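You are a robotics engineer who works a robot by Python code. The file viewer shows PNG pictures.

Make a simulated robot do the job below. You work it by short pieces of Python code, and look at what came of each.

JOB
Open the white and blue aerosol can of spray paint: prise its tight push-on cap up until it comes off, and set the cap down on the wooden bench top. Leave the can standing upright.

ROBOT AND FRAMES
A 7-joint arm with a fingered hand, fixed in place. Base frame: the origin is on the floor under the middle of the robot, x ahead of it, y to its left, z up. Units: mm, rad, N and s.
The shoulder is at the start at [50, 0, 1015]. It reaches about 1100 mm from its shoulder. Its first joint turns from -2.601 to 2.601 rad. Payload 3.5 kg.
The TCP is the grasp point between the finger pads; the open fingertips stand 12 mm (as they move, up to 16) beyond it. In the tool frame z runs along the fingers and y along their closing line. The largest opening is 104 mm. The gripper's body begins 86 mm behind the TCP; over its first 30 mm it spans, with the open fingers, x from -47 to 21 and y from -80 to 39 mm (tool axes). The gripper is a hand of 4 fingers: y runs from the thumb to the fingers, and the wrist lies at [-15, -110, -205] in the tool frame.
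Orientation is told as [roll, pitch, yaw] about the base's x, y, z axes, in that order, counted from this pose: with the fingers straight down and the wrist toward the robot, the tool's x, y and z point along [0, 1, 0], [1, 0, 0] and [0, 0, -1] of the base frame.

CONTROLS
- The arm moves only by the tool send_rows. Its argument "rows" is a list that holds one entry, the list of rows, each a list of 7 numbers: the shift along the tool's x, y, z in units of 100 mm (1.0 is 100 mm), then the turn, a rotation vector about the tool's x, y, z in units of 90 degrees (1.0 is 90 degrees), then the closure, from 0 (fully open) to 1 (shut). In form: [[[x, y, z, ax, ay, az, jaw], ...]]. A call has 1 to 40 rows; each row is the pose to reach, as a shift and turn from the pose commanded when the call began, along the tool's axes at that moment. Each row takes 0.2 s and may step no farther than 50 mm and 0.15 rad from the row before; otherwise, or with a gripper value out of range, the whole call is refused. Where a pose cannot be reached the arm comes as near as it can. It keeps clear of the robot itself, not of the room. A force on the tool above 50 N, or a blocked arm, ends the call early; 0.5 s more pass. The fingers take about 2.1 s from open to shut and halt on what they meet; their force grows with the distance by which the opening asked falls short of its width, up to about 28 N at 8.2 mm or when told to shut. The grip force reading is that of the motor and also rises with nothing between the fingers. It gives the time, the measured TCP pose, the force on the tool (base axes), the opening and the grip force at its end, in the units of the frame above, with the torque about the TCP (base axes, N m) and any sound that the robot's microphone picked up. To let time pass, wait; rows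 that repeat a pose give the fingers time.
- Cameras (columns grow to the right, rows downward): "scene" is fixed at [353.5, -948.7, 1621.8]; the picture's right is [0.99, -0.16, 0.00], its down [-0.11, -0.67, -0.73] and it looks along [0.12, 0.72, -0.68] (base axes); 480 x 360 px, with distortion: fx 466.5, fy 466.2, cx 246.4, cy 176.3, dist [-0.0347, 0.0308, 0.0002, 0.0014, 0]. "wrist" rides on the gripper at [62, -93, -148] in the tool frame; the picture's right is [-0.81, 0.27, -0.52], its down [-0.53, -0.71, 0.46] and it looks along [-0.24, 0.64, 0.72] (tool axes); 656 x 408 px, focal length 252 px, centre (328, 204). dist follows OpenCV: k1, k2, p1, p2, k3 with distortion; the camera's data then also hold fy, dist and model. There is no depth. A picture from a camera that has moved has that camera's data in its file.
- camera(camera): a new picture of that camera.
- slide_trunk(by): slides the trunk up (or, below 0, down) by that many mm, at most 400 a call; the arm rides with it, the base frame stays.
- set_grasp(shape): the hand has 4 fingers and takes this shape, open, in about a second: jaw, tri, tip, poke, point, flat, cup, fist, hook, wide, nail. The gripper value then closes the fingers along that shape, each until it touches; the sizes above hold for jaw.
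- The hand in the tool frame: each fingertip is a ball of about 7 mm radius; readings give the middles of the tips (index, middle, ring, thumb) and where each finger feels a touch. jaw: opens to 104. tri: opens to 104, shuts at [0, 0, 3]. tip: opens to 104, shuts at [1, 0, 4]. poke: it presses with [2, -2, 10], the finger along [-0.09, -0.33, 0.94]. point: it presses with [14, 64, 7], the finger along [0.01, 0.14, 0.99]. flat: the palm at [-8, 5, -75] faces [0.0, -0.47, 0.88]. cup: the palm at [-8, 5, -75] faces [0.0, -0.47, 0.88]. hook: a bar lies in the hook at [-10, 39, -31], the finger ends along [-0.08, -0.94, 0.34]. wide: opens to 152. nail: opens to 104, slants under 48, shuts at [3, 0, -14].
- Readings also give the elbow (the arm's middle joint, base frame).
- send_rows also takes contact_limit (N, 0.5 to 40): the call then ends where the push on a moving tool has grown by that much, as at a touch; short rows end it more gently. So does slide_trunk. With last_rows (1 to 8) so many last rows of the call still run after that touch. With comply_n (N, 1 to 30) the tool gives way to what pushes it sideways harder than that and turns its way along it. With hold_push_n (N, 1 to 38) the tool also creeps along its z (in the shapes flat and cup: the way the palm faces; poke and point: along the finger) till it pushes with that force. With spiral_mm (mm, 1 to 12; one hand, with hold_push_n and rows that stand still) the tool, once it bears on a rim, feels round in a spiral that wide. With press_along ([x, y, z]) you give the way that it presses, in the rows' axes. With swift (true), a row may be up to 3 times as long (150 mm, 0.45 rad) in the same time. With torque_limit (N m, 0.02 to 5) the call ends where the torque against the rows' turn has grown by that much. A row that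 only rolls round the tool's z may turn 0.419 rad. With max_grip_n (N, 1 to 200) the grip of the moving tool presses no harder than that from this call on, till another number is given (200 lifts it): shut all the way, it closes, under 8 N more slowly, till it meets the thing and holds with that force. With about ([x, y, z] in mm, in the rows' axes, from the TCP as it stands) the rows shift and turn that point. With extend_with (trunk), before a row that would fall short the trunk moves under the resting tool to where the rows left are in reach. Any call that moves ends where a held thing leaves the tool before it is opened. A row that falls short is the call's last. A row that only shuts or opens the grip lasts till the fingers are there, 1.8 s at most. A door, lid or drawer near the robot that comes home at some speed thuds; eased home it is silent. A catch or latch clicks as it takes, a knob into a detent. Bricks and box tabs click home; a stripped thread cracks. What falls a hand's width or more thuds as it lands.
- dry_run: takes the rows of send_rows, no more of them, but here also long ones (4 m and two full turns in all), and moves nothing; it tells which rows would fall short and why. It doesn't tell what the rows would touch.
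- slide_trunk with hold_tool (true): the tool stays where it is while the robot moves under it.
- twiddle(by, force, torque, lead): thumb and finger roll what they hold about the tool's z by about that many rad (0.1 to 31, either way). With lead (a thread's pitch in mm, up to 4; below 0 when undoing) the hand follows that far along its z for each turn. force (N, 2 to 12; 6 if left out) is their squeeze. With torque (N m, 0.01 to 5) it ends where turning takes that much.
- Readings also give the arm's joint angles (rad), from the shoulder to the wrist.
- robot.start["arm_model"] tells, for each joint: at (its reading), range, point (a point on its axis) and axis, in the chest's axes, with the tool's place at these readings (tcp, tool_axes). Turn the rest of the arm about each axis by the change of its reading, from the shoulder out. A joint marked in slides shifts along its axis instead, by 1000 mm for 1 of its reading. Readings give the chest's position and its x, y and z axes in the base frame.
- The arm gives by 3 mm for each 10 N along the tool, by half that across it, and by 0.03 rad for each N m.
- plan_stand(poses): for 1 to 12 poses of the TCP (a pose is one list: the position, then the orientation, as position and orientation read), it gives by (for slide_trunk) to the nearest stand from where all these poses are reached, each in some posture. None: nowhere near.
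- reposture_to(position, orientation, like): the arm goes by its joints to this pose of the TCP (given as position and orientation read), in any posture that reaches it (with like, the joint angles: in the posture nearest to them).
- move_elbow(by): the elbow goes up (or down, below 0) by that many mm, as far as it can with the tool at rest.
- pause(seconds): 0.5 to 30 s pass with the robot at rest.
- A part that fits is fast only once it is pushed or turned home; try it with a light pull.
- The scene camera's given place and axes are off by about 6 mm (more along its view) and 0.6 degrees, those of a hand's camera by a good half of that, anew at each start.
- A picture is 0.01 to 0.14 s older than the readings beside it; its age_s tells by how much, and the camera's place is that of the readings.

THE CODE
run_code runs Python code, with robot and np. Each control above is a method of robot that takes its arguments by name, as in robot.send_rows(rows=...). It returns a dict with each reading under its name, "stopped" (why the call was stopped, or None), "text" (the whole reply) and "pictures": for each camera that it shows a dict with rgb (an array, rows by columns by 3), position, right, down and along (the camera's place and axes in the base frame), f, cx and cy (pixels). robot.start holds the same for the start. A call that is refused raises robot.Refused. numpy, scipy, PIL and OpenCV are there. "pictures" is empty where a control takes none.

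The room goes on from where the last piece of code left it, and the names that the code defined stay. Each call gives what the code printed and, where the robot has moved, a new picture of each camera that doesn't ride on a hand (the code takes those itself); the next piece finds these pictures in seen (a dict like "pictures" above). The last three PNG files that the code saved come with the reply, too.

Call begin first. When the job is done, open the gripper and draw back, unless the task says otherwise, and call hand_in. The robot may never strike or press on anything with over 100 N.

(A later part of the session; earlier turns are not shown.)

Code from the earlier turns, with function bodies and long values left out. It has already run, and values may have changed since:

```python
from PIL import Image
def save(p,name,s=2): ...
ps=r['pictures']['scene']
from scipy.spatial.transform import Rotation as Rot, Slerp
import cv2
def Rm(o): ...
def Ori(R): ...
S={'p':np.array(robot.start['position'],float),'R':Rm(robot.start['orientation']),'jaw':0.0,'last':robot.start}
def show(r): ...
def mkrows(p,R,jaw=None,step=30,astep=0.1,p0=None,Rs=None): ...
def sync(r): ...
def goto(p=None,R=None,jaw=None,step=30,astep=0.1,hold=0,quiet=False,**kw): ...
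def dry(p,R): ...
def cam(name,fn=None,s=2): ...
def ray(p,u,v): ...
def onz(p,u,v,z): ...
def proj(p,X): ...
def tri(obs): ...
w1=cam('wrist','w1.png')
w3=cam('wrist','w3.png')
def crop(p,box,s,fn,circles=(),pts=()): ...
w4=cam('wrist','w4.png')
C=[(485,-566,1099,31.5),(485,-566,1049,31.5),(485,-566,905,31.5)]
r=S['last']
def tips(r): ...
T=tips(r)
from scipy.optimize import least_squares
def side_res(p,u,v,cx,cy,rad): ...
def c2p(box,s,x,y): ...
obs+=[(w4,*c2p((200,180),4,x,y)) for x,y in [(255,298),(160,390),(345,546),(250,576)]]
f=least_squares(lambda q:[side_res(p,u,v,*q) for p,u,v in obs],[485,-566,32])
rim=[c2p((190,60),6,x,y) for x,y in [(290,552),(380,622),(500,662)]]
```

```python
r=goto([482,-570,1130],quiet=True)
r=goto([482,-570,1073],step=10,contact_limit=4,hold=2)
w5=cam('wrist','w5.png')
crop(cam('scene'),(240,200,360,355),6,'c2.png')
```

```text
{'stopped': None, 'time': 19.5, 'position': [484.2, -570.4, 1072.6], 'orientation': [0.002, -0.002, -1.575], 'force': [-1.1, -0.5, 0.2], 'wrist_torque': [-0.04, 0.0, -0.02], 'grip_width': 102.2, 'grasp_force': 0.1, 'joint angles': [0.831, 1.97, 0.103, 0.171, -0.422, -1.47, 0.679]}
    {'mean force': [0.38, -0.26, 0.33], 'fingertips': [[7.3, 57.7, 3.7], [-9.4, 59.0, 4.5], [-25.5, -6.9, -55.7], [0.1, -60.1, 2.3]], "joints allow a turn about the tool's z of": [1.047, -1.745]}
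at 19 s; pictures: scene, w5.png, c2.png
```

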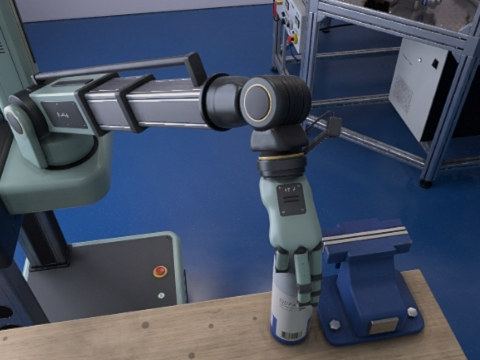

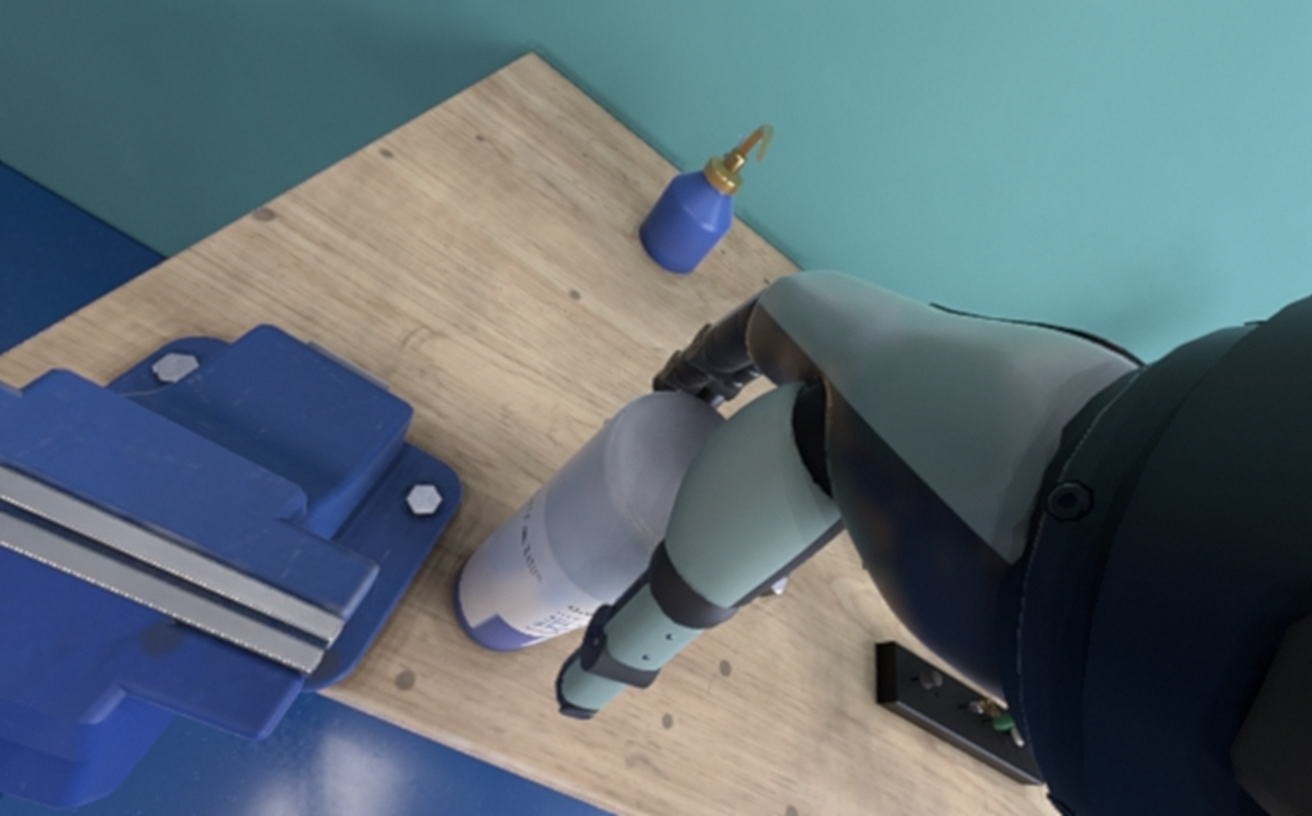

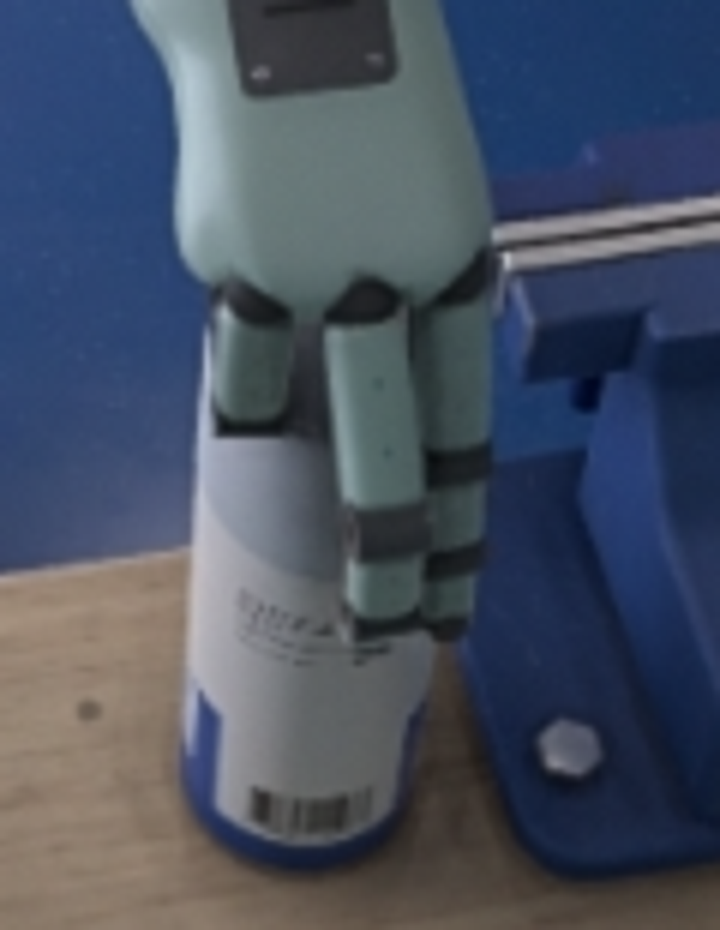

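```python
r0=robot.pause(seconds=2); show(r0)
r=goto([481,-570,1073],jaw=0.25,hold=2)
crop(cam('scene'),(240,200,360,355),6,'c1.png')
r=goto(jaw=1.0,hold=8,max_grip_n=5)
r=robot.pause(seconds=1.5); show(r); print(r['text'])
w6=cam('wrist','w6.png')
crop(cam('scene'),(240,200,360,355),6,'c2.png')
```

```text
{'stopped': None, 'time': 21.5, 'position': [484.1, -570.4, 1072.7], 'orientation': [0.002, -0.002, -1.575], 'force': [0.1, -0.2, 0.3], 'wrist_torque': [0.0, -0.01, 0.04], 'grip_width': 102.2, 'grasp_force': 0.1, 'joint angles': [0.831, 1.97, 0.103, 0.171, -0.422, -1.47, 0.679]}
    {'mean force': [-0.06, 0.04, 0.13], 'fingertips': [[7.3, 57.7, 3.7], [-9.4, 59.0, 4.5], [-25.5, -6.9, -55.7], [0.1, -60.1, 2.3]]}
{'stopped': None, 'time': 22.8, 'position': [483.1, -570.2, 1072.1], 'orientation': [0.002, -0.002, -1.575], 'force': [-0.2, -0.1, -0.5], 'wrist_torque': [-0.01, -0.02, 0.03], 'grip_width': 78.4, 'grasp_force': 0.0, 'joint angles': [0.831, 1.97, 0.103, 0.171, -0.422, -1.47, 0.677]}
    {'mean force': [0.22, -0.34, 0.21], 'fingertips': [[8.3, 46.5, 4.6], [-9.3, 45.9, 3.2], [-25.5, -6.9, -55.7], [-0.5, -46.7, 3.2]], "joints allow a turn about the tool's z of": [1.047, -1.745]}
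{'stopped': None, 'time': 25.6, 'position': [483.1, -570.4, 1072.0], 'orientation': [0.004, -0.002, -1.575], 'force': [0.3, -1.0, -0.1], 'wrist_torque': [0.01, -0.01, 0.0], 'grip_width': 60.9, 'grasp_force': 5.2, 'joint angles': [0.831, 1.97, 0.103, 0.171, -0.422, -1.47, 0.677]}
    {'mean force': [0.09, -0.63, -0.05], 'fingertips': [[9.0, 37.1, 3.8], [-8.9, 38.1, 4.3], [-24.5, -6.1, -63.4], [-0.5, -38.2, 2.1]], 'touch': [[7.0, 32.3, 3.7], [-7.1, 33.0, 3.1], None, [-0.2, -31.8, 2.7]], "joints allow a turn about the tool's z of": [1.047, -1.745]}
{'stopped': None, 'time': 27.1, 'position': [483.1, -570.4, 1072.0], 'orientation': [0.004, -0.002, -1.575], 'force': [0.1, -0.9, -0.9], 'wrist_torque': [-0.03, -0.01, 0.01], 'grip_width': 60.9, 'grasp_force': 4.8, 'joint angles': [0.831, 1.97, 0.103, 0.171, -0.422, -1.47, 0.677]}
    {'mean force': [0.15, -0.57, -0.05], 'fingertips': [[9.0, 37.1, 3.8], [-8.9, 38.1, 4.3], [-24.5, -6.1, -63.4], [-0.5, -38.2, 2.1]], 'touch': [[7.3, 32.0, 4.4], [-7.8, 33.3, 3.3], None, [-0.7, -32.1, 3.1]]}
time: 27.1
position: [483.1, -570.4, 1072.0]
orientation: [0.004, -0.002, -1.575]
force: [0.1, -0.9, -0.9]
mean force: [0.15, -0.57, -0.05]
wrist_torque: [-0.03, -0.01, 0.01]
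grip_width: 60.9
grasp_force: 4.8
shape: tri
fingertips: [[9.0, 37.1, 3.8], [-8.9, 38.1, 4.3], [-24.5, -6.1, -63.4], [-0.5, -38.2, 2.1]]
touch: [[7.3, 32.0, 4.4], [-7.8, 33.3, 3.3], -, [-0.7, -32.1, 3.1]]
joint angles: [0.831, 1.97, 0.103, 0.171, -0.422, -1.47, 0.677]
elbow: [405.6, -390.4, 1238.7]
trunk travel left (down, up): [-500.0, 210.0]
chest position: [-0.7, -0.7, 1014.6]
chest axes: [[1.0, 0.0, 0.0005], [0.0, 1.0, 0.0004], [-0.0005, -0.0004, 1.0]]
at 27 s; pictures: scene, c1.png, w6.png, c2.png
```

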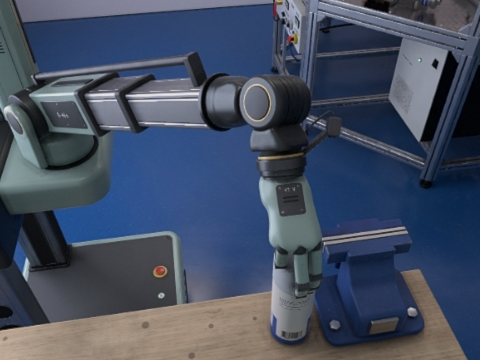

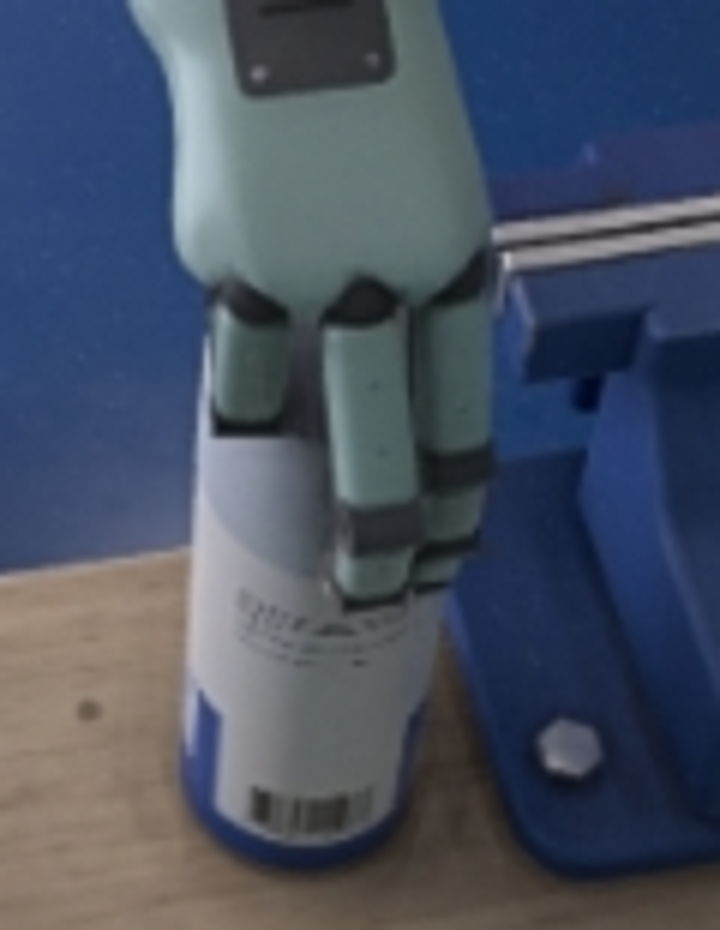

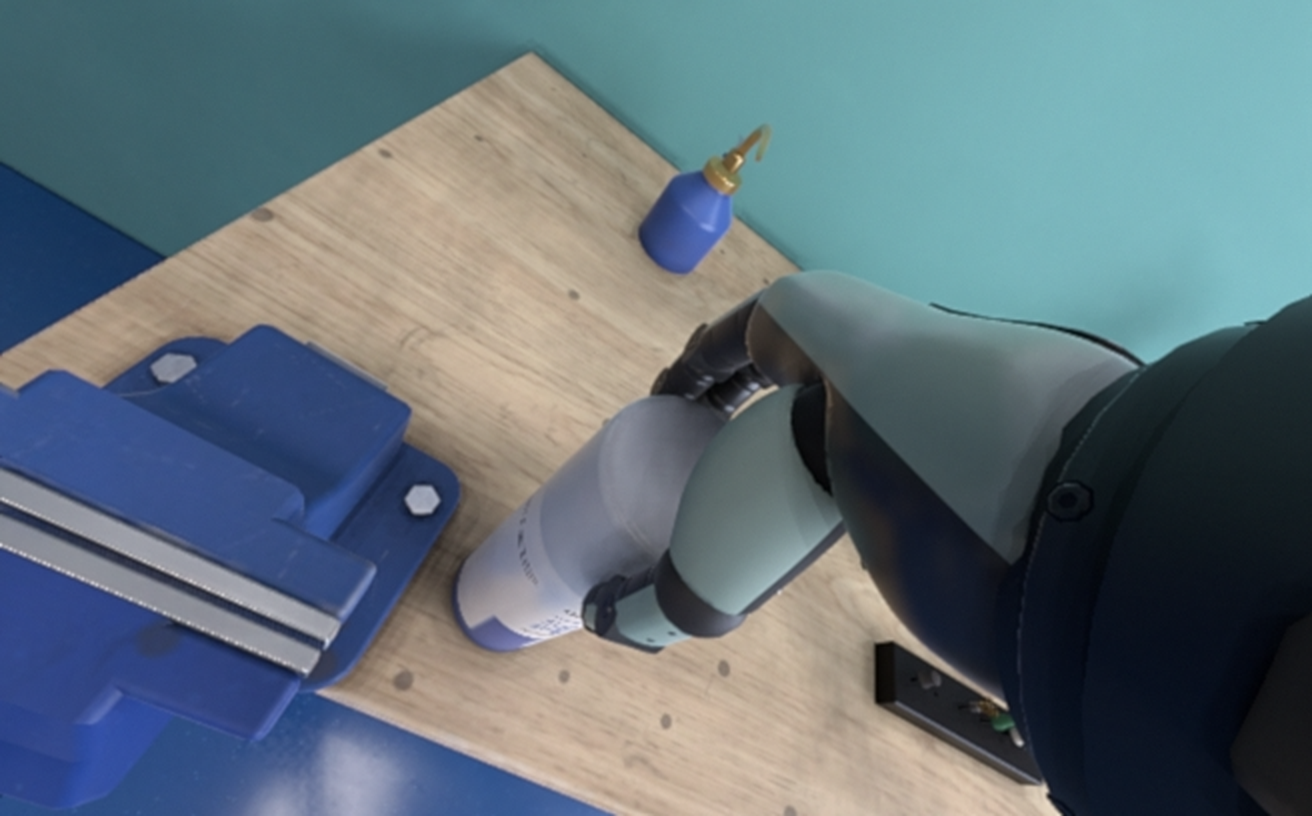

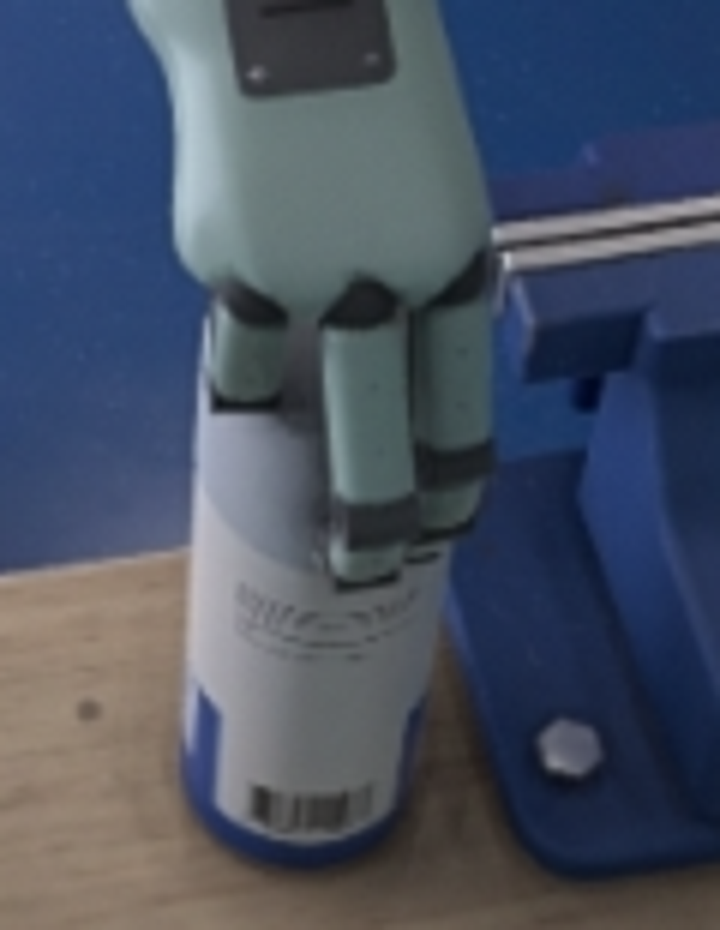

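```python
def brief(r,tag=''):
    print(tag,r['stopped'],'p',r['position'],'o',r['orientation'],'F',r.get('mean force',r['force']),'T',r['wrist_torque'],'w',r['grip_width'],'g',r['grasp_force'],'touch',r.get('touch'), {k:v for k,v in r.items() if 'sound' in k or 'hear' in k})
r=goto([481,-571.5,1073],jaw=1.0,hold=6,max_grip_n=20,quiet=True); brief(r)
for dz in (1,2,3,4,5):
    r=goto([481,-571.5,1073+dz],hold=5,quiet=True); brief(r,dz)
print(r['text'])
w7=cam('wrist','w7.png')
crop(cam('scene'),(240,200,360,355),6,'c2.png')
```

```text
None p [482.7, -572.2, 1071.3] o [0.002, -0.001, -1.574] F [-0.31, 0.23, 0.11] T [0.1, 0.0, 0.03] w 55.0 g 20.4 touch [[6.4, 32.2, 4.0], [-9.2, 32.6, 3.9], None, [-0.1, -31.1, 3.6]] {}
1 None p [482.4, -573.0, 1072.8] o [0.002, -0.003, -1.574] F [0.3, -0.3, -1.73] T [0.0, 0.03, 0.02] w 55.1 g 20.0 touch [[6.8, 31.8, 4.8], [-9.0, 32.9, 3.7], None, [0.2, -31.0, 3.0]] {}
2 None p [482.6, -573.1, 1073.7] o [0.002, -0.003, -1.574] F [0.2, 0.04, -3.15] T [-0.04, -0.01, -0.01] w 54.9 g 19.9 touch [[7.0, 31.4, 4.2], [-8.6, 32.8, 3.3], None, [0.1, -32.0, 2.9]] {}
3 None p [482.6, -573.1, 1073.7] o [0.002, -0.003, -1.574] F [-0.35, 0.19, -4.27] T [0.04, 0.01, 0.0] w 54.8 g 19.9 touch [[6.9, 31.8, 4.1], [-8.7, 32.5, 4.7], None, [-1.2, -31.7, 3.4]] {}
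4 None p [482.6, -570.8, 1074.5] o [0.002, -0.003, -1.574] F [0.0, -0.34, -4.23] T [-0.01, 0.04, -0.01] w 54.7 g 20.4 touch [[6.9, 32.2, 3.6], [-8.9, 32.7, 4.5], None, [-0.8, -32.1, 2.8]] {}
5 None p [482.2, -571.2, 1077.6] o [0.002, -0.003, -1.574] F [-0.04, -0.18, -4.14] T [0.0, 0.02, 0.01] w 54.7 g 19.7 touch [[6.9, 32.3, 4.4], [-8.6, 32.9, 3.5], None, [-1.0, -31.9, 2.8]] {}
time: 35.8
position: [482.2, -571.2, 1077.6]
orientation: [0.002, -0.003, -1.574]
force: [0.0, -0.2, -4.0]
mean force: [-0.04, -0.18, -4.14]
wrist_torque: [0.0, 0.02, 0.01]
grip_width: 54.7
grasp_force: 19.7
shape: tri
fingertips: [[8.2, 36.1, 3.4], [-9.0, 37.0, 4.3], [-25.4, -4.5, -65.7], [0.3, -35.7, 3.2]]
touch: [[6.9, 32.3, 4.4], [-8.6, 32.9, 3.5], -, [-1.0, -31.9, 2.8]]
joint angles: [0.833, 1.977, 0.105, 0.173, -0.421, -1.477, 0.674]
elbow: [406.2, -390.9, 1244.4]
joints allow a turn about the tool's z of: [1.047, -1.745]
trunk travel left (down, up): [-500.0, 210.0]
chest position: [-0.6, -0.8, 1014.5]
chest axes: [[1.0, 0.0, 0.0003], [0.0, 1.0, 0.0005], [-0.0003, -0.0005, 1.0]]
at 36 s; pictures: scene, w7.png, c2.png
```

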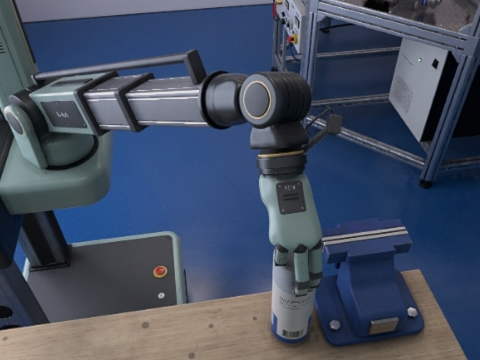

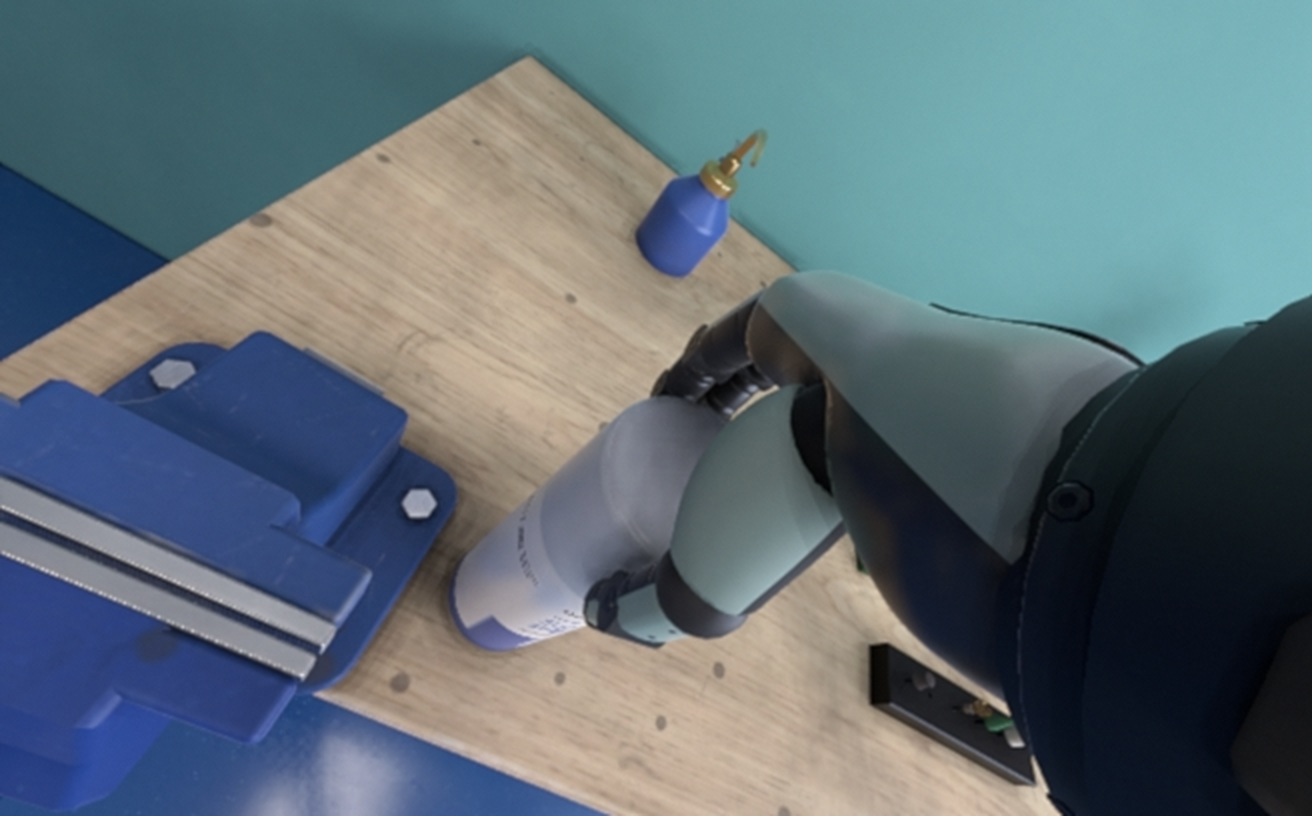

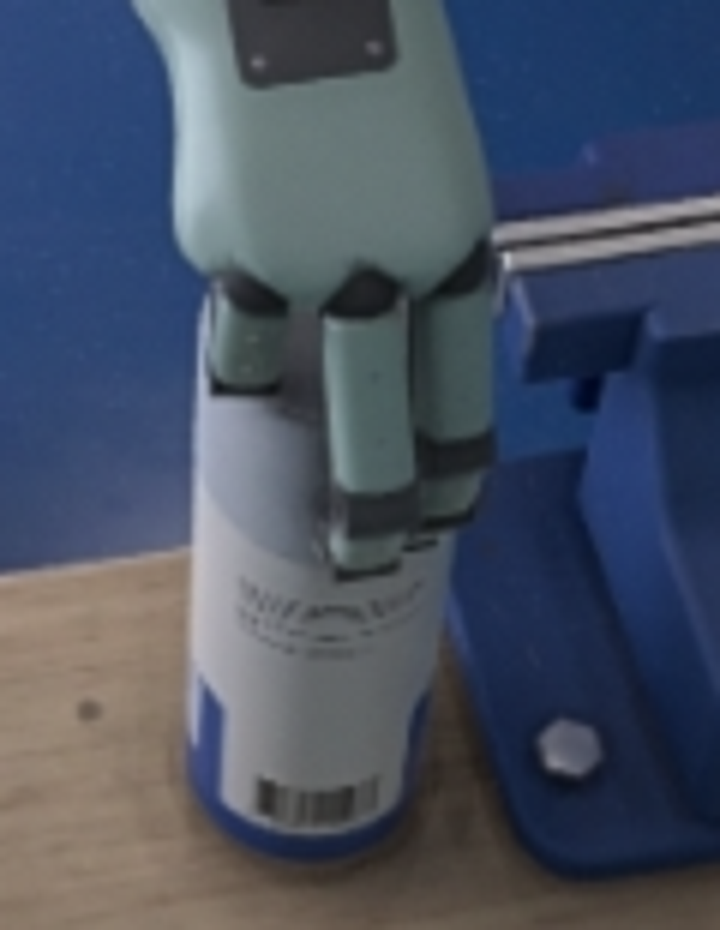

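```python
r=goto([481,-571.5,1073],hold=4,step=1.5,quiet=True); brief(r)
r=goto([481,-571.5,1073],hold=5,max_grip_n=200,quiet=True); brief(r)
for dz in (-1.5,-3,-4):
    r=goto([481,-571.5,1073+dz],hold=4,quiet=True); brief(r,dz)
Rv=Rm([0,0,-np.pi/2]); P0=S['p'].copy()
def tilt(a,dz=0,dy=0,piv=None,hold=3,**kw):
    piv=np.array([0,33,-25.]) if piv is None else np.array(piv,float)
    Q=Rot.from_rotvec([-a,0,0]).as_matrix()
    p=P0+piv-Q@piv+[0,dy,dz]
    r=goto(p,Q@Rv,hold=hold,step=2,astep=0.02,quiet=True,**kw); brief(r,'a=%.3f dz=%.1f dy=%.1f'%(a,dz,dy)); return r
for a in (0.015,0.03,0.045):
    r=tilt(a)
w8=cam('wrist','w8.png')
crop(cam('scene'),(240,200,360,355),6,'c2.png')
```

```text
None p [482.4, -571.1, 1073.0] o [0.002, -0.003, -1.574] F [-0.04, -0.24, -3.96] T [0.0, 0.01, -0.02] w 54.6 g 19.8 touch [[7.1, 32.4, 4.8], [-9.7, 33.5, 4.4], None, [-0.6, -31.5, 2.6]] {}
 None p [482.5, -571.1, 1072.8] o [0.002, -0.003, -1.574] F [0.19, -0.16, -3.47] T [0.02, 0.0, 0.0] w 51.1 g 28.0 touch [[7.7, 31.4, 4.4], [-8.4, 32.9, 4.4], None, [-0.2, -31.2, 3.7]] {}
-1.5 None p [482.0, -572.6, 1072.5] o [0.002, -0.003, -1.574] F [0.71, -0.15, 0.29] T [0.0, 0.0, 0.05] w 51.1 g 28.5 touch [[8.4, 32.5, 3.9], [-8.5, 32.9, 4.5], None, [1.5, -30.9, 2.8]] {}
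-3 None p [481.1, -570.6, 1071.6] o [0.003, -0.003, -1.575] F [0.84, -0.96, 3.79] T [-0.05, 0.0, 0.01] w 51.1 g 28.1 touch [[8.3, 32.4, 3.6], [-8.0, 33.2, 4.3], None, [1.1, -30.7, 2.6]] {}
-4 None p [481.4, -572.6, 1071.7] o [0.003, -0.003, -1.575] F [1.49, -0.98, 5.51] T [0.03, 0.0, 0.02] w 51.1 g 28.5 touch [[7.7, 32.5, 3.6], [-8.1, 33.4, 4.8], None, [1.0, -31.9, 2.5]] {}
a=0.015 dz=0.0 dy=0.0 None p [481.2, -572.1, 1071.8] o [0.003, -0.011, -1.575] F [0.92, -0.6, 4.76] T [0.1, -0.02, -0.06] w 51.1 g 28.0 touch [[7.5, 32.4, 4.5], [-7.8, 32.8, 3.4], None, [-0.4, -31.1, 3.1]] {}
a=0.030 dz=0.0 dy=0.0 None p [480.7, -570.2, 1072.3] o [0.002, -0.02, -1.577] F [1.1, 0.02, 4.39] T [0.23, 0.01, -0.03] w 51.1 g 28.1 touch [[7.9, 31.3, 3.7], [-8.4, 33.1, 4.0], None, [0.0, -31.7, 3.5]] {}
a=0.045 dz=0.0 dy=0.0 None p [480.9, -569.7, 1072.3] o [-0.004, -0.033, -1.573] F [1.08, 0.66, 4.02] T [0.38, -0.02, -0.02] w 51.1 g 28.0 touch [[8.0, 32.4, 3.5], [-7.8, 32.9, 3.4], None, [-0.2, -31.2, 3.3]] {}
at 45 s; pictures: scene, w8.png, c2.png
```

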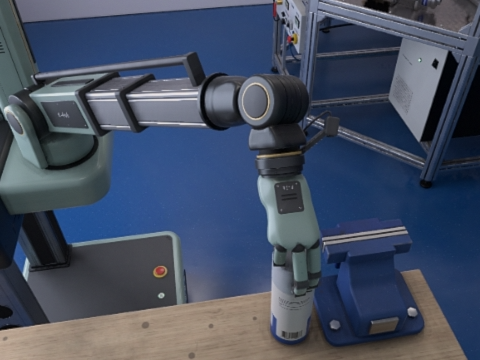

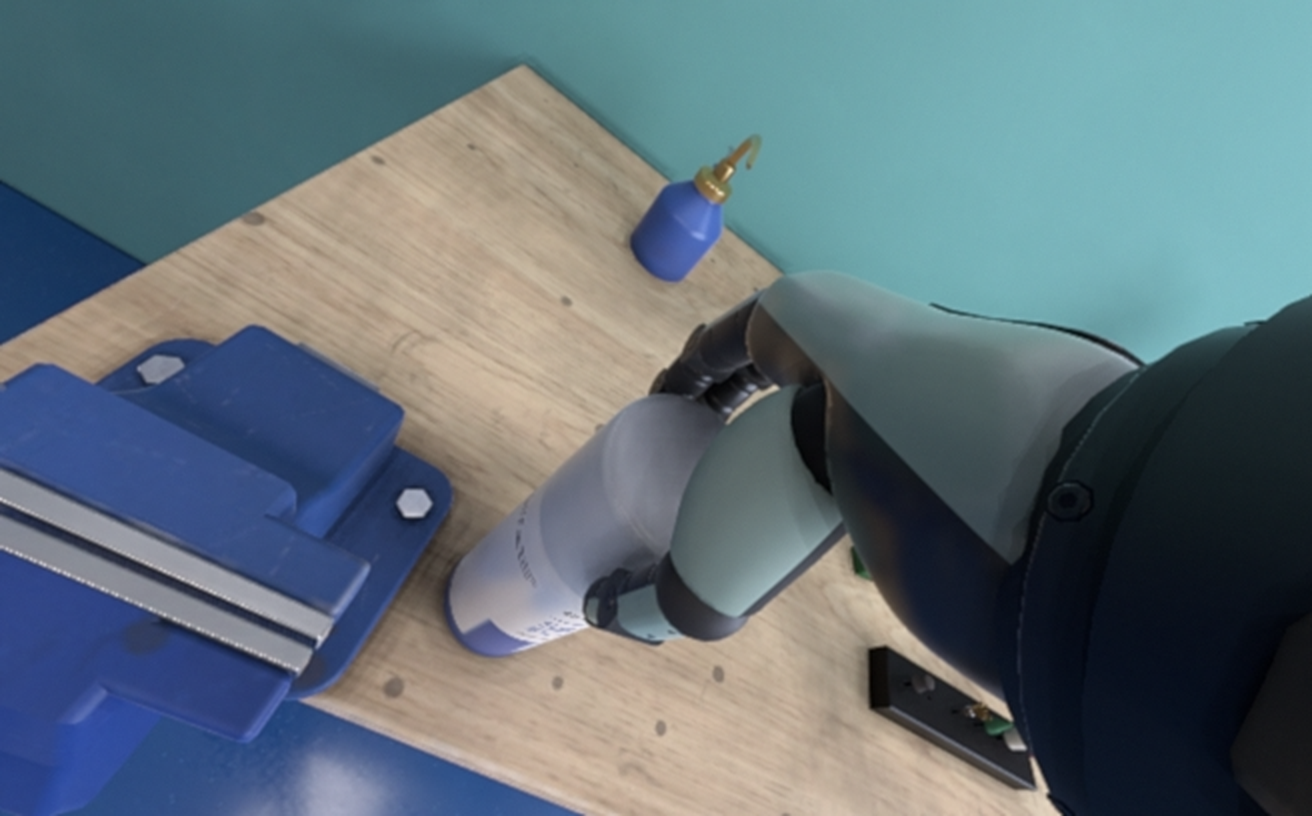

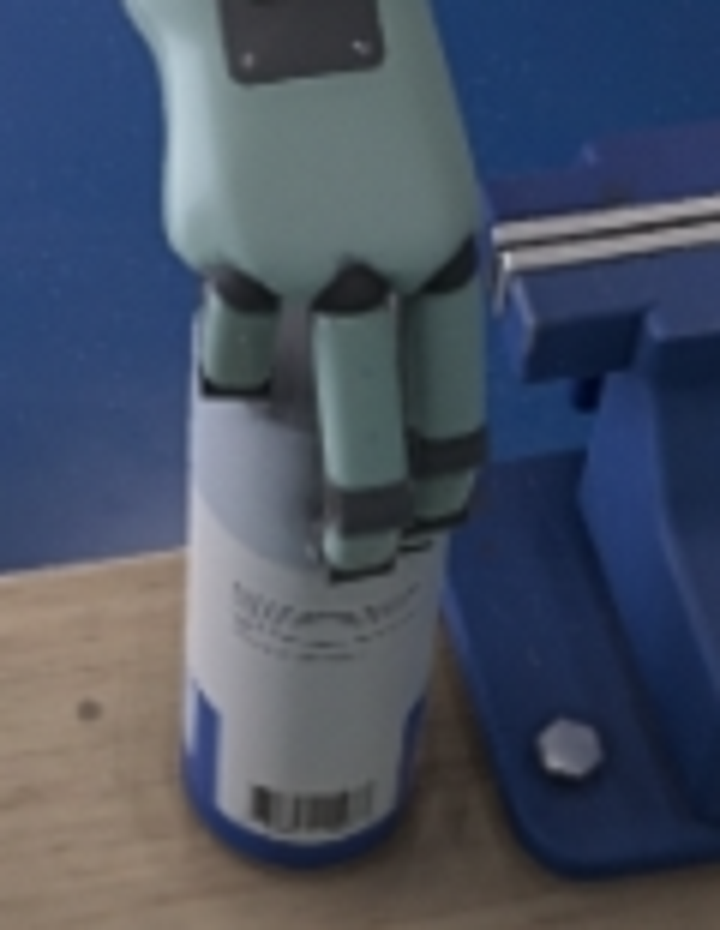

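```python
prev=0.38
for a,dz in ((0.06,-0.5),(0.075,-1),(0.09,-1.5),(0.105,-2),(0.12,-2.5)):
    r=tilt(a,dz)
    t=r['wrist_torque'][0]
    if t<prev-0.1 or r['stopped']: break
    prev=t
print(r['text'])
w9=cam('wrist','w9.png')
crop(cam('scene'),(240,200,360,355),6,'c2.png')
```

```text
a=0.060 dz=-0.5 dy=0.0 None p [481.7, -568.7, 1073.3] o [0.004, -0.046, -1.575] F [1.09, 1.25, 4.4] T [0.44, 0.01, -0.01] w 51.1 g 28.1 touch [[7.6, 32.0, 4.0], [-7.7, 33.2, 4.7], None, [-0.2, -31.3, 3.4]] {}
a=0.075 dz=-1.0 dy=0.0 None p [481.8, -568.5, 1073.3] o [0.0, -0.055, -1.576] F [0.58, 2.19, 3.9] T [0.57, 0.0, -0.07] w 51.1 g 27.7 touch [[8.2, 31.5, 4.2], [-8.6, 33.5, 4.5], None, [-0.2, -30.8, 3.3]] {}
a=0.090 dz=-1.5 dy=0.0 None p [482.0, -567.6, 1073.2] o [0.004, -0.069, -1.571] F [0.78, 2.71, 4.51] T [0.64, 0.01, 0.01] w 50.9 g 28.1 touch [[8.0, 32.6, 4.3], [-8.3, 32.5, 4.7], None, [-0.2, -32.4, 3.3]] {}
a=0.105 dz=-2.0 dy=0.0 None p [482.0, -567.7, 1073.1] o [-0.001, -0.077, -1.571] F [0.48, 2.89, 4.32] T [0.78, 0.0, -0.03] w 50.9 g 27.8 touch [[7.9, 31.8, 4.3], [-8.4, 32.4, 4.1], None, [0.5, -32.2, 3.3]] {}
a=0.120 dz=-2.5 dy=0.0 None p [480.7, -565.3, 1072.4] o [-0.001, -0.095, -1.571] F [0.74, 3.24, 4.76] T [0.84, -0.02, 0.0] w 50.9 g 28.5 touch [[8.4, 32.1, 3.7], [-8.2, 32.7, 3.8], None, [0.6, -32.7, 3.4]] {}
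time: 49.9
position: [480.7, -565.3, 1072.4]
orientation: [-0.001, -0.095, -1.571]
force: [0.2, 3.9, 4.7]
mean force: [0.74, 3.24, 4.76]
wrist_torque: [0.84, -0.02, 0.0]
grip_width: 50.9
grasp_force: 28.5
shape: tri
fingertips: [[8.5, 35.4, 4.1], [-7.8, 37.1, 4.0], [-25.4, -4.5, -65.7], [1.9, -35.8, 2.8]]
touch: [[8.4, 32.1, 3.7], [-8.2, 32.7, 3.8], -, [0.6, -32.7, 3.4]]
joint angles: [0.806, 1.965, 0.094, 0.161, -0.496, -1.405, 0.703]
elbow: [402.5, -369.9, 1229.3]
joints allow a turn about the tool's z of: [1.047, -1.745]
trunk travel left (down, up): [-500.0, 210.0]
chest position: [-0.9, -0.1, 1014.6]
chest axes: [[1.0, 0.0, 0.0007], [0.0, 1.0, -0.0003], [-0.0007, 0.0003, 1.0]]
at 50 s; pictures: scene, w9.png, c2.png
```

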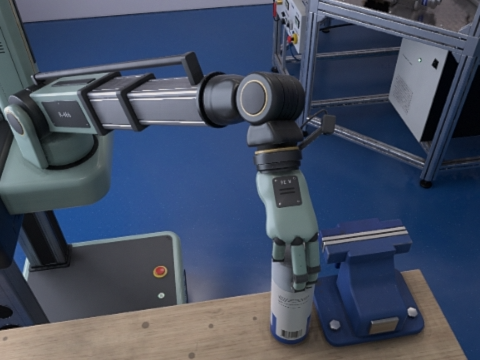

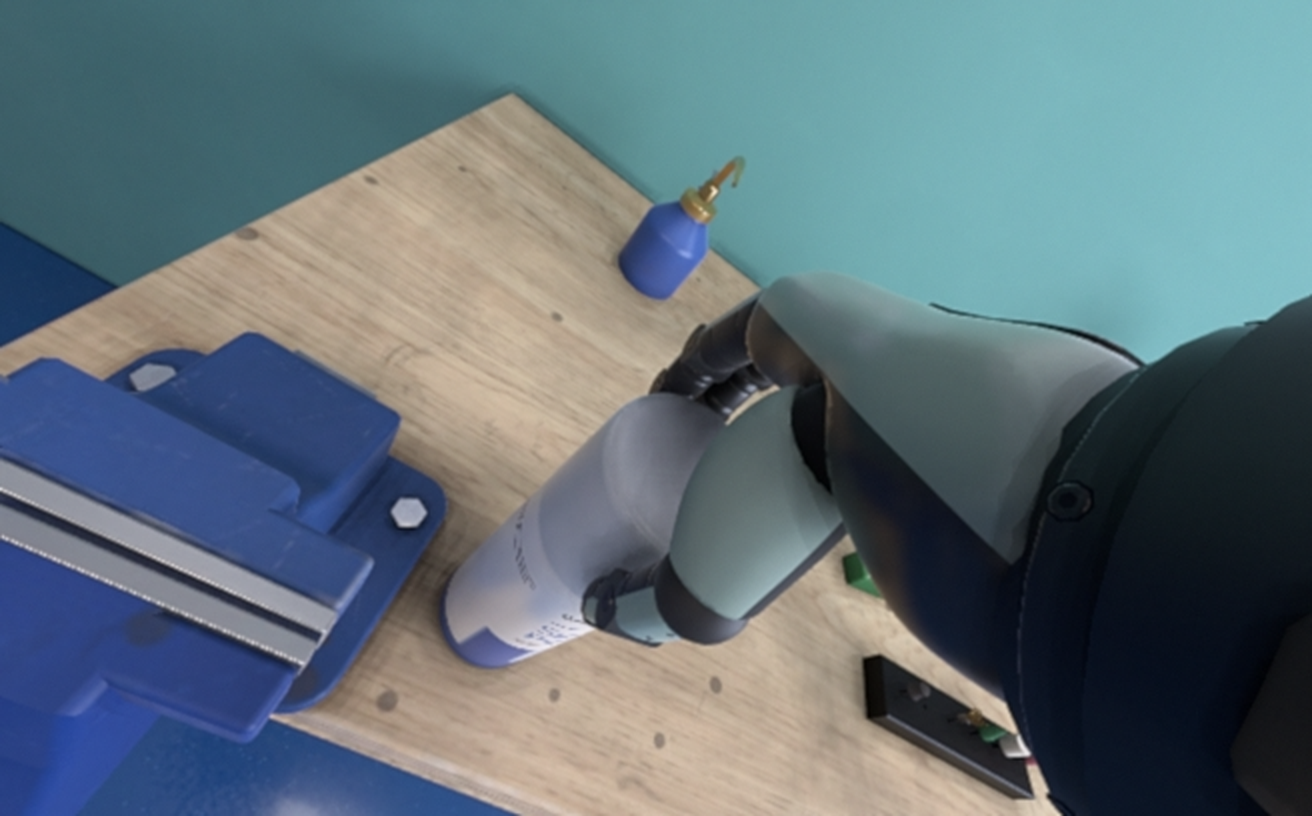

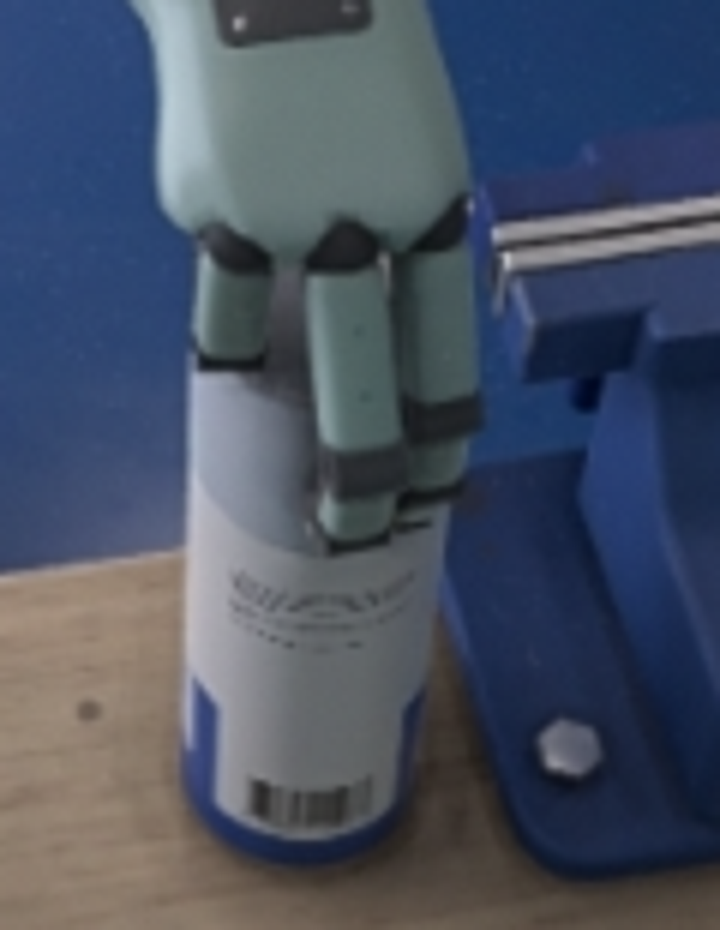

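```python
prev=0.84
for a,dz,dy in ((0.13,-3,-1),(0.14,-3.5,-2),(0.15,-4,-3),(0.16,-4.5,-4),(0.17,-5,-5),(0.18,-5.5,-6)):
    r=tilt(a,dz,dy)
    t=r['wrist_torque'][0]
    if t<prev-0.1 or r['stopped']: break
    prev=t
print(r['text'])
w10=cam('wrist','w10.png')
crop(cam('scene'),(240,200,360,355),6,'c2.png')
```

```text
a=0.130 dz=-3.0 dy=-1.0 None p [481.8, -567.5, 1072.4] o [-0.001, -0.105, -1.572] F [0.21, 3.69, 4.44] T [0.87, 0.01, 0.01] w 50.9 g 28.1 touch [[7.8, 32.3, 4.1], [-7.8, 31.9, 3.1], None, [0.7, -32.1, 2.8]] {}
a=0.140 dz=-3.5 dy=-2.0 None p [481.6, -568.0, 1072.4] o [0.002, -0.115, -1.572] F [0.31, 3.49, 4.57] T [0.79, -0.03, -0.03] w 50.9 g 27.7 touch [[7.5, 31.4, 3.1], [-7.7, 32.0, 4.3], None, [1.1, -32.4, 3.0]] {}
a=0.150 dz=-4.0 dy=-3.0 None p [482.3, -568.6, 1072.2] o [0.003, -0.119, -1.573] F [0.54, 4.07, 6.42] T [0.98, 0.0, -0.02] w 51.3 g 28.4 touch [[8.0, 32.6, 4.1], [-8.0, 31.6, 3.8], None, [0.8, -32.2, 3.0]] {}
a=0.160 dz=-4.5 dy=-4.0 None p [481.6, -569.3, 1072.2] o [0.0, -0.124, -1.573] F [-0.02, 4.07, 5.86] T [0.98, 0.03, -0.03] w 51.0 g 27.7 touch [[8.4, 31.7, 4.2], [-7.6, 32.3, 4.2], None, [0.9, -32.0, 3.1]] {}
a=0.170 dz=-5.0 dy=-5.0 None p [481.7, -569.8, 1072.2] o [0.005, -0.137, -1.575] F [0.31, 4.56, 6.36] T [0.97, 0.02, -0.02] w 51.1 g 28.5 touch [[8.1, 32.3, 4.5], [-7.7, 31.8, 3.6], None, [1.2, -32.3, 3.6]] {}
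a=0.180 dz=-5.5 dy=-6.0 None p [480.8, -568.8, 1071.8] o [-0.004, -0.146, -1.575] F [0.35, 5.53, 5.69] T [1.15, 0.0, -0.07] w 51.7 g 27.8 touch [[7.4, 32.0, 3.7], [-7.8, 32.3, 4.2], None, [0.0, -32.5, 2.9]] {}
time: 55.3
position: [480.8, -568.8, 1071.8]
orientation: [-0.004, -0.146, -1.575]
force: [0.5, 5.1, 4.9]
mean force: [0.35, 5.53, 5.69]
wrist_torque: [1.15, 0.0, -0.07]
grip_width: 51.7
grasp_force: 27.8
shape: tri
fingertips: [[7.8, 35.6, 4.4], [-7.7, 36.6, 4.2], [-25.4, -4.5, -65.7], [0.3, -36.6, 3.0]]
touch: [[7.4, 32.0, 3.7], [-7.8, 32.3, 4.2], -, [0.0, -32.5, 2.9]]
joint angles: [0.799, 1.957, 0.091, 0.157, -0.536, -1.363, 0.723]
elbow: [403.3, -364.4, 1220.8]
joints allow a turn about the tool's z of: [1.222, -1.745]
trunk travel left (down, up): [-500.0, 210.0]
chest position: [-1.0, 0.1, 1014.6]
chest axes: [[1.0, 0.0, 0.0008], [0.0, 1.0, -0.0005], [-0.0008, 0.0005, 1.0]]
at 55 s; pictures: scene, w10.png, c2.png
```

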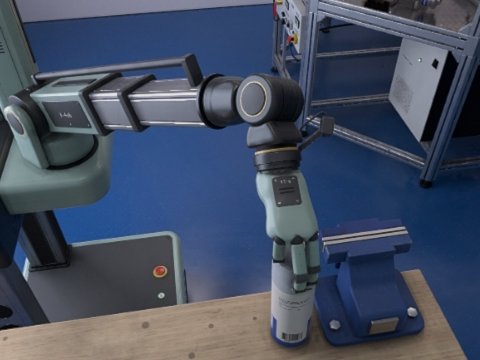

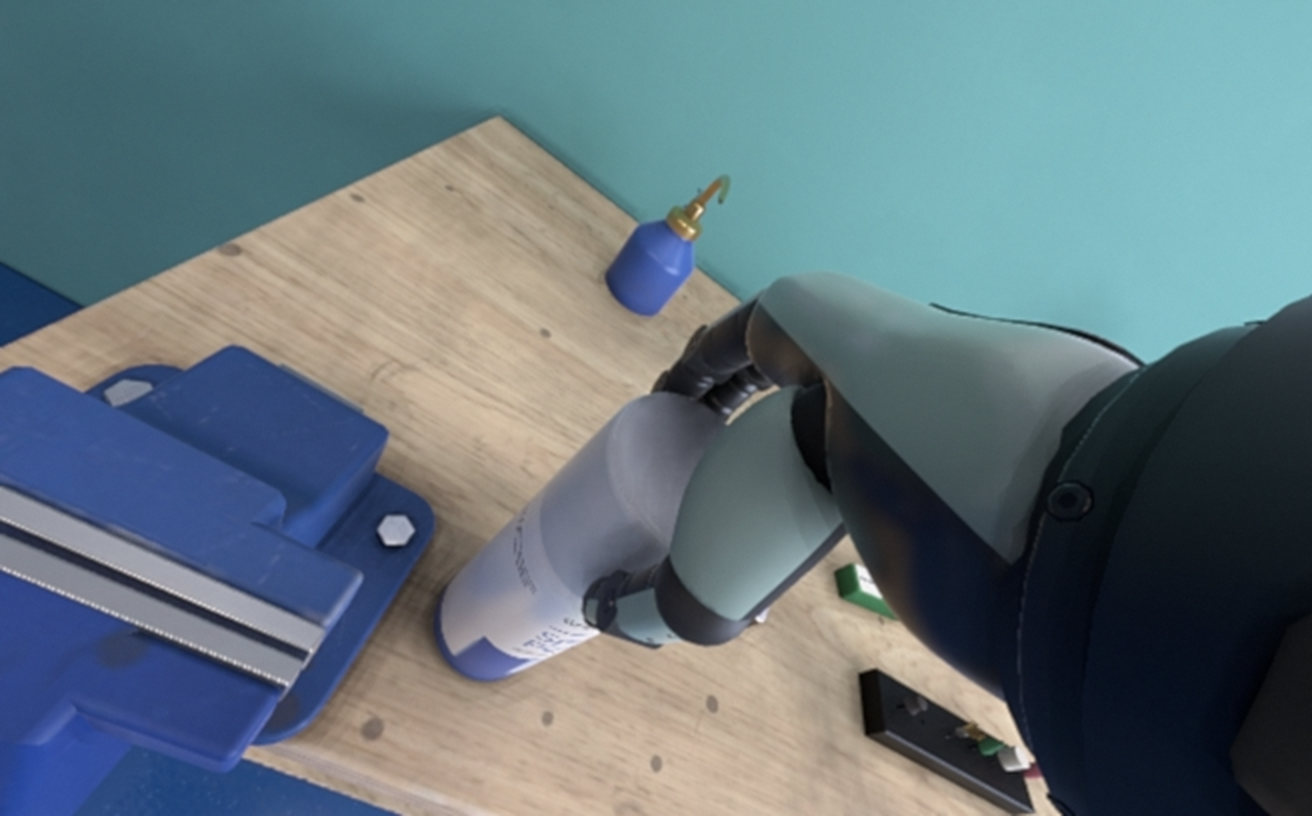

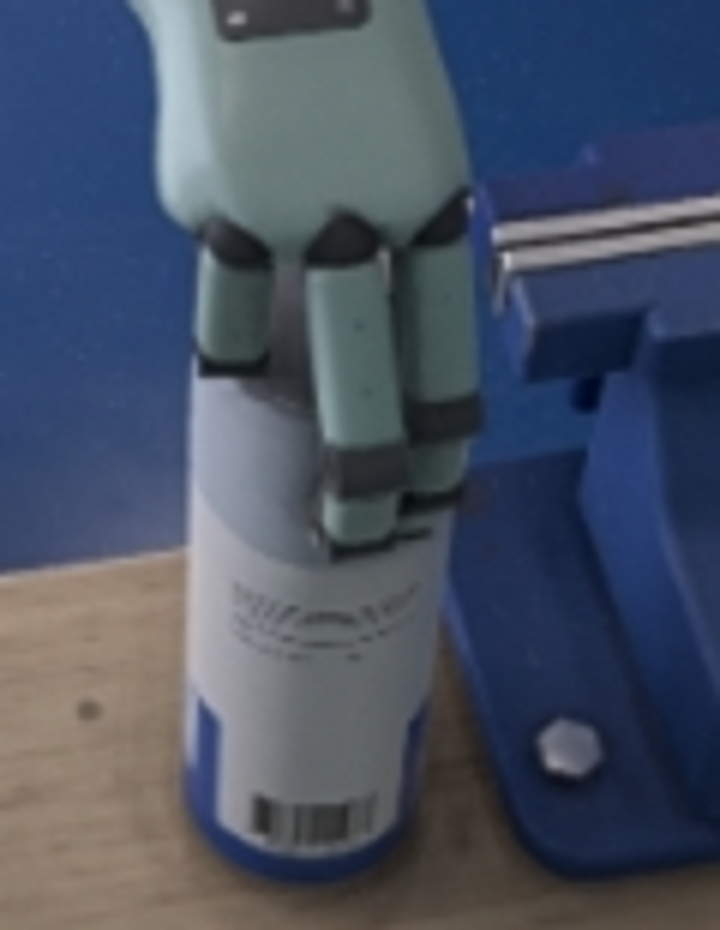

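```python
prev=1.1
for a,dz,dy in ((0.18,-7,-6),(0.195,-8,-6.5),(0.21,-9,-7),(0.225,-10,-7.5),(0.24,-11,-8)):
    r=tilt(a,dz,dy)
    t=r['wrist_torque'][0]
    if t<prev-0.15 or r['stopped']: break
    prev=t
print(r['text'])
w11=cam('wrist','w11.png')
crop(cam('scene'),(240,200,360,355),6,'c2.png')
```

```text
a=0.180 dz=-7.0 dy=-6.0 None p [480.7, -569.0, 1071.5] o [-0.002, -0.148, -1.575] F [0.46, 4.43, 7.46] T [1.06, 0.01, -0.04] w 51.6 g 27.4 touch [[6.8, 31.9, 4.4], [-7.7, 31.5, 3.7], None, [-0.7, -32.4, 3.4]] {}
a=0.195 dz=-8.0 dy=-6.5 None p [481.6, -569.4, 1071.6] o [0.001, -0.162, -1.576] F [1.03, 4.17, 9.3] T [1.04, -0.05, -0.03] w 51.7 g 28.1 touch [[7.0, 31.7, 4.7], [-8.1, 33.2, 4.2], None, [-0.2, -32.5, 3.1]] {}
a=0.210 dz=-9.0 dy=-7.0 None p [481.6, -569.7, 1071.1] o [0.005, -0.175, -1.57] F [0.6, 4.58, 9.41] T [1.09, -0.06, -0.06] w 51.8 g 28.5 touch [[7.0, 32.8, 3.3], [-7.6, 33.3, 3.9], None, [0.5, -31.9, 3.1]] {}
a=0.225 dz=-10.0 dy=-7.5 None p [481.8, -569.8, 1070.8] o [0.004, -0.191, -1.573] F [0.68, 4.65, 9.01] T [1.16, -0.02, -0.02] w 51.8 g 28.2 touch [[7.6, 32.1, 3.3], [-7.9, 32.5, 4.7], None, [0.9, -31.5, 2.3]] {}
a=0.240 dz=-11.0 dy=-8.0 None p [481.5, -569.4, 1070.2] o [0.0, -0.201, -1.574] F [0.75, 4.98, 9.14] T [1.14, -0.04, -0.07] w 51.8 g 28.2 touch [[8.2, 32.4, 3.2], [-9.0, 33.4, 3.1], None, [-0.3, -31.9, 3.4]] {}
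time: 59.8
position: [481.5, -569.4, 1070.2]
orientation: [0.0, -0.201, -1.574]
force: [0.6, 4.1, 9.7]
mean force: [0.75, 4.98, 9.14]
wrist_torque: [1.14, -0.04, -0.07]
grip_width: 51.8
grasp_force: 28.2
shape: tri
fingertips: [[9.4, 35.4, 4.5], [-9.5, 37.6, 4.4], [-25.4, -4.5, -65.7], [0.8, -35.8, 2.4]]
touch: [[8.2, 32.4, 3.2], [-9.0, 33.4, 3.1], -, [-0.3, -31.9, 3.4]]
joint angles: [0.789, 1.946, 0.086, 0.152, -0.579, -1.318, 0.745]
elbow: [404.3, -354.3, 1215.7]
joints allow a turn about the tool's z of: [1.222, -1.92]
trunk travel left (down, up): [-500.0, 210.0]
chest position: [-0.2, 0.7, 1014.3]
chest axes: [[1.0, 0.0, 0.0009], [0.0, 1.0, -0.0007], [-0.0009, 0.0007, 1.0]]
at 60 s; pictures: scene, w11.png, c2.png
```

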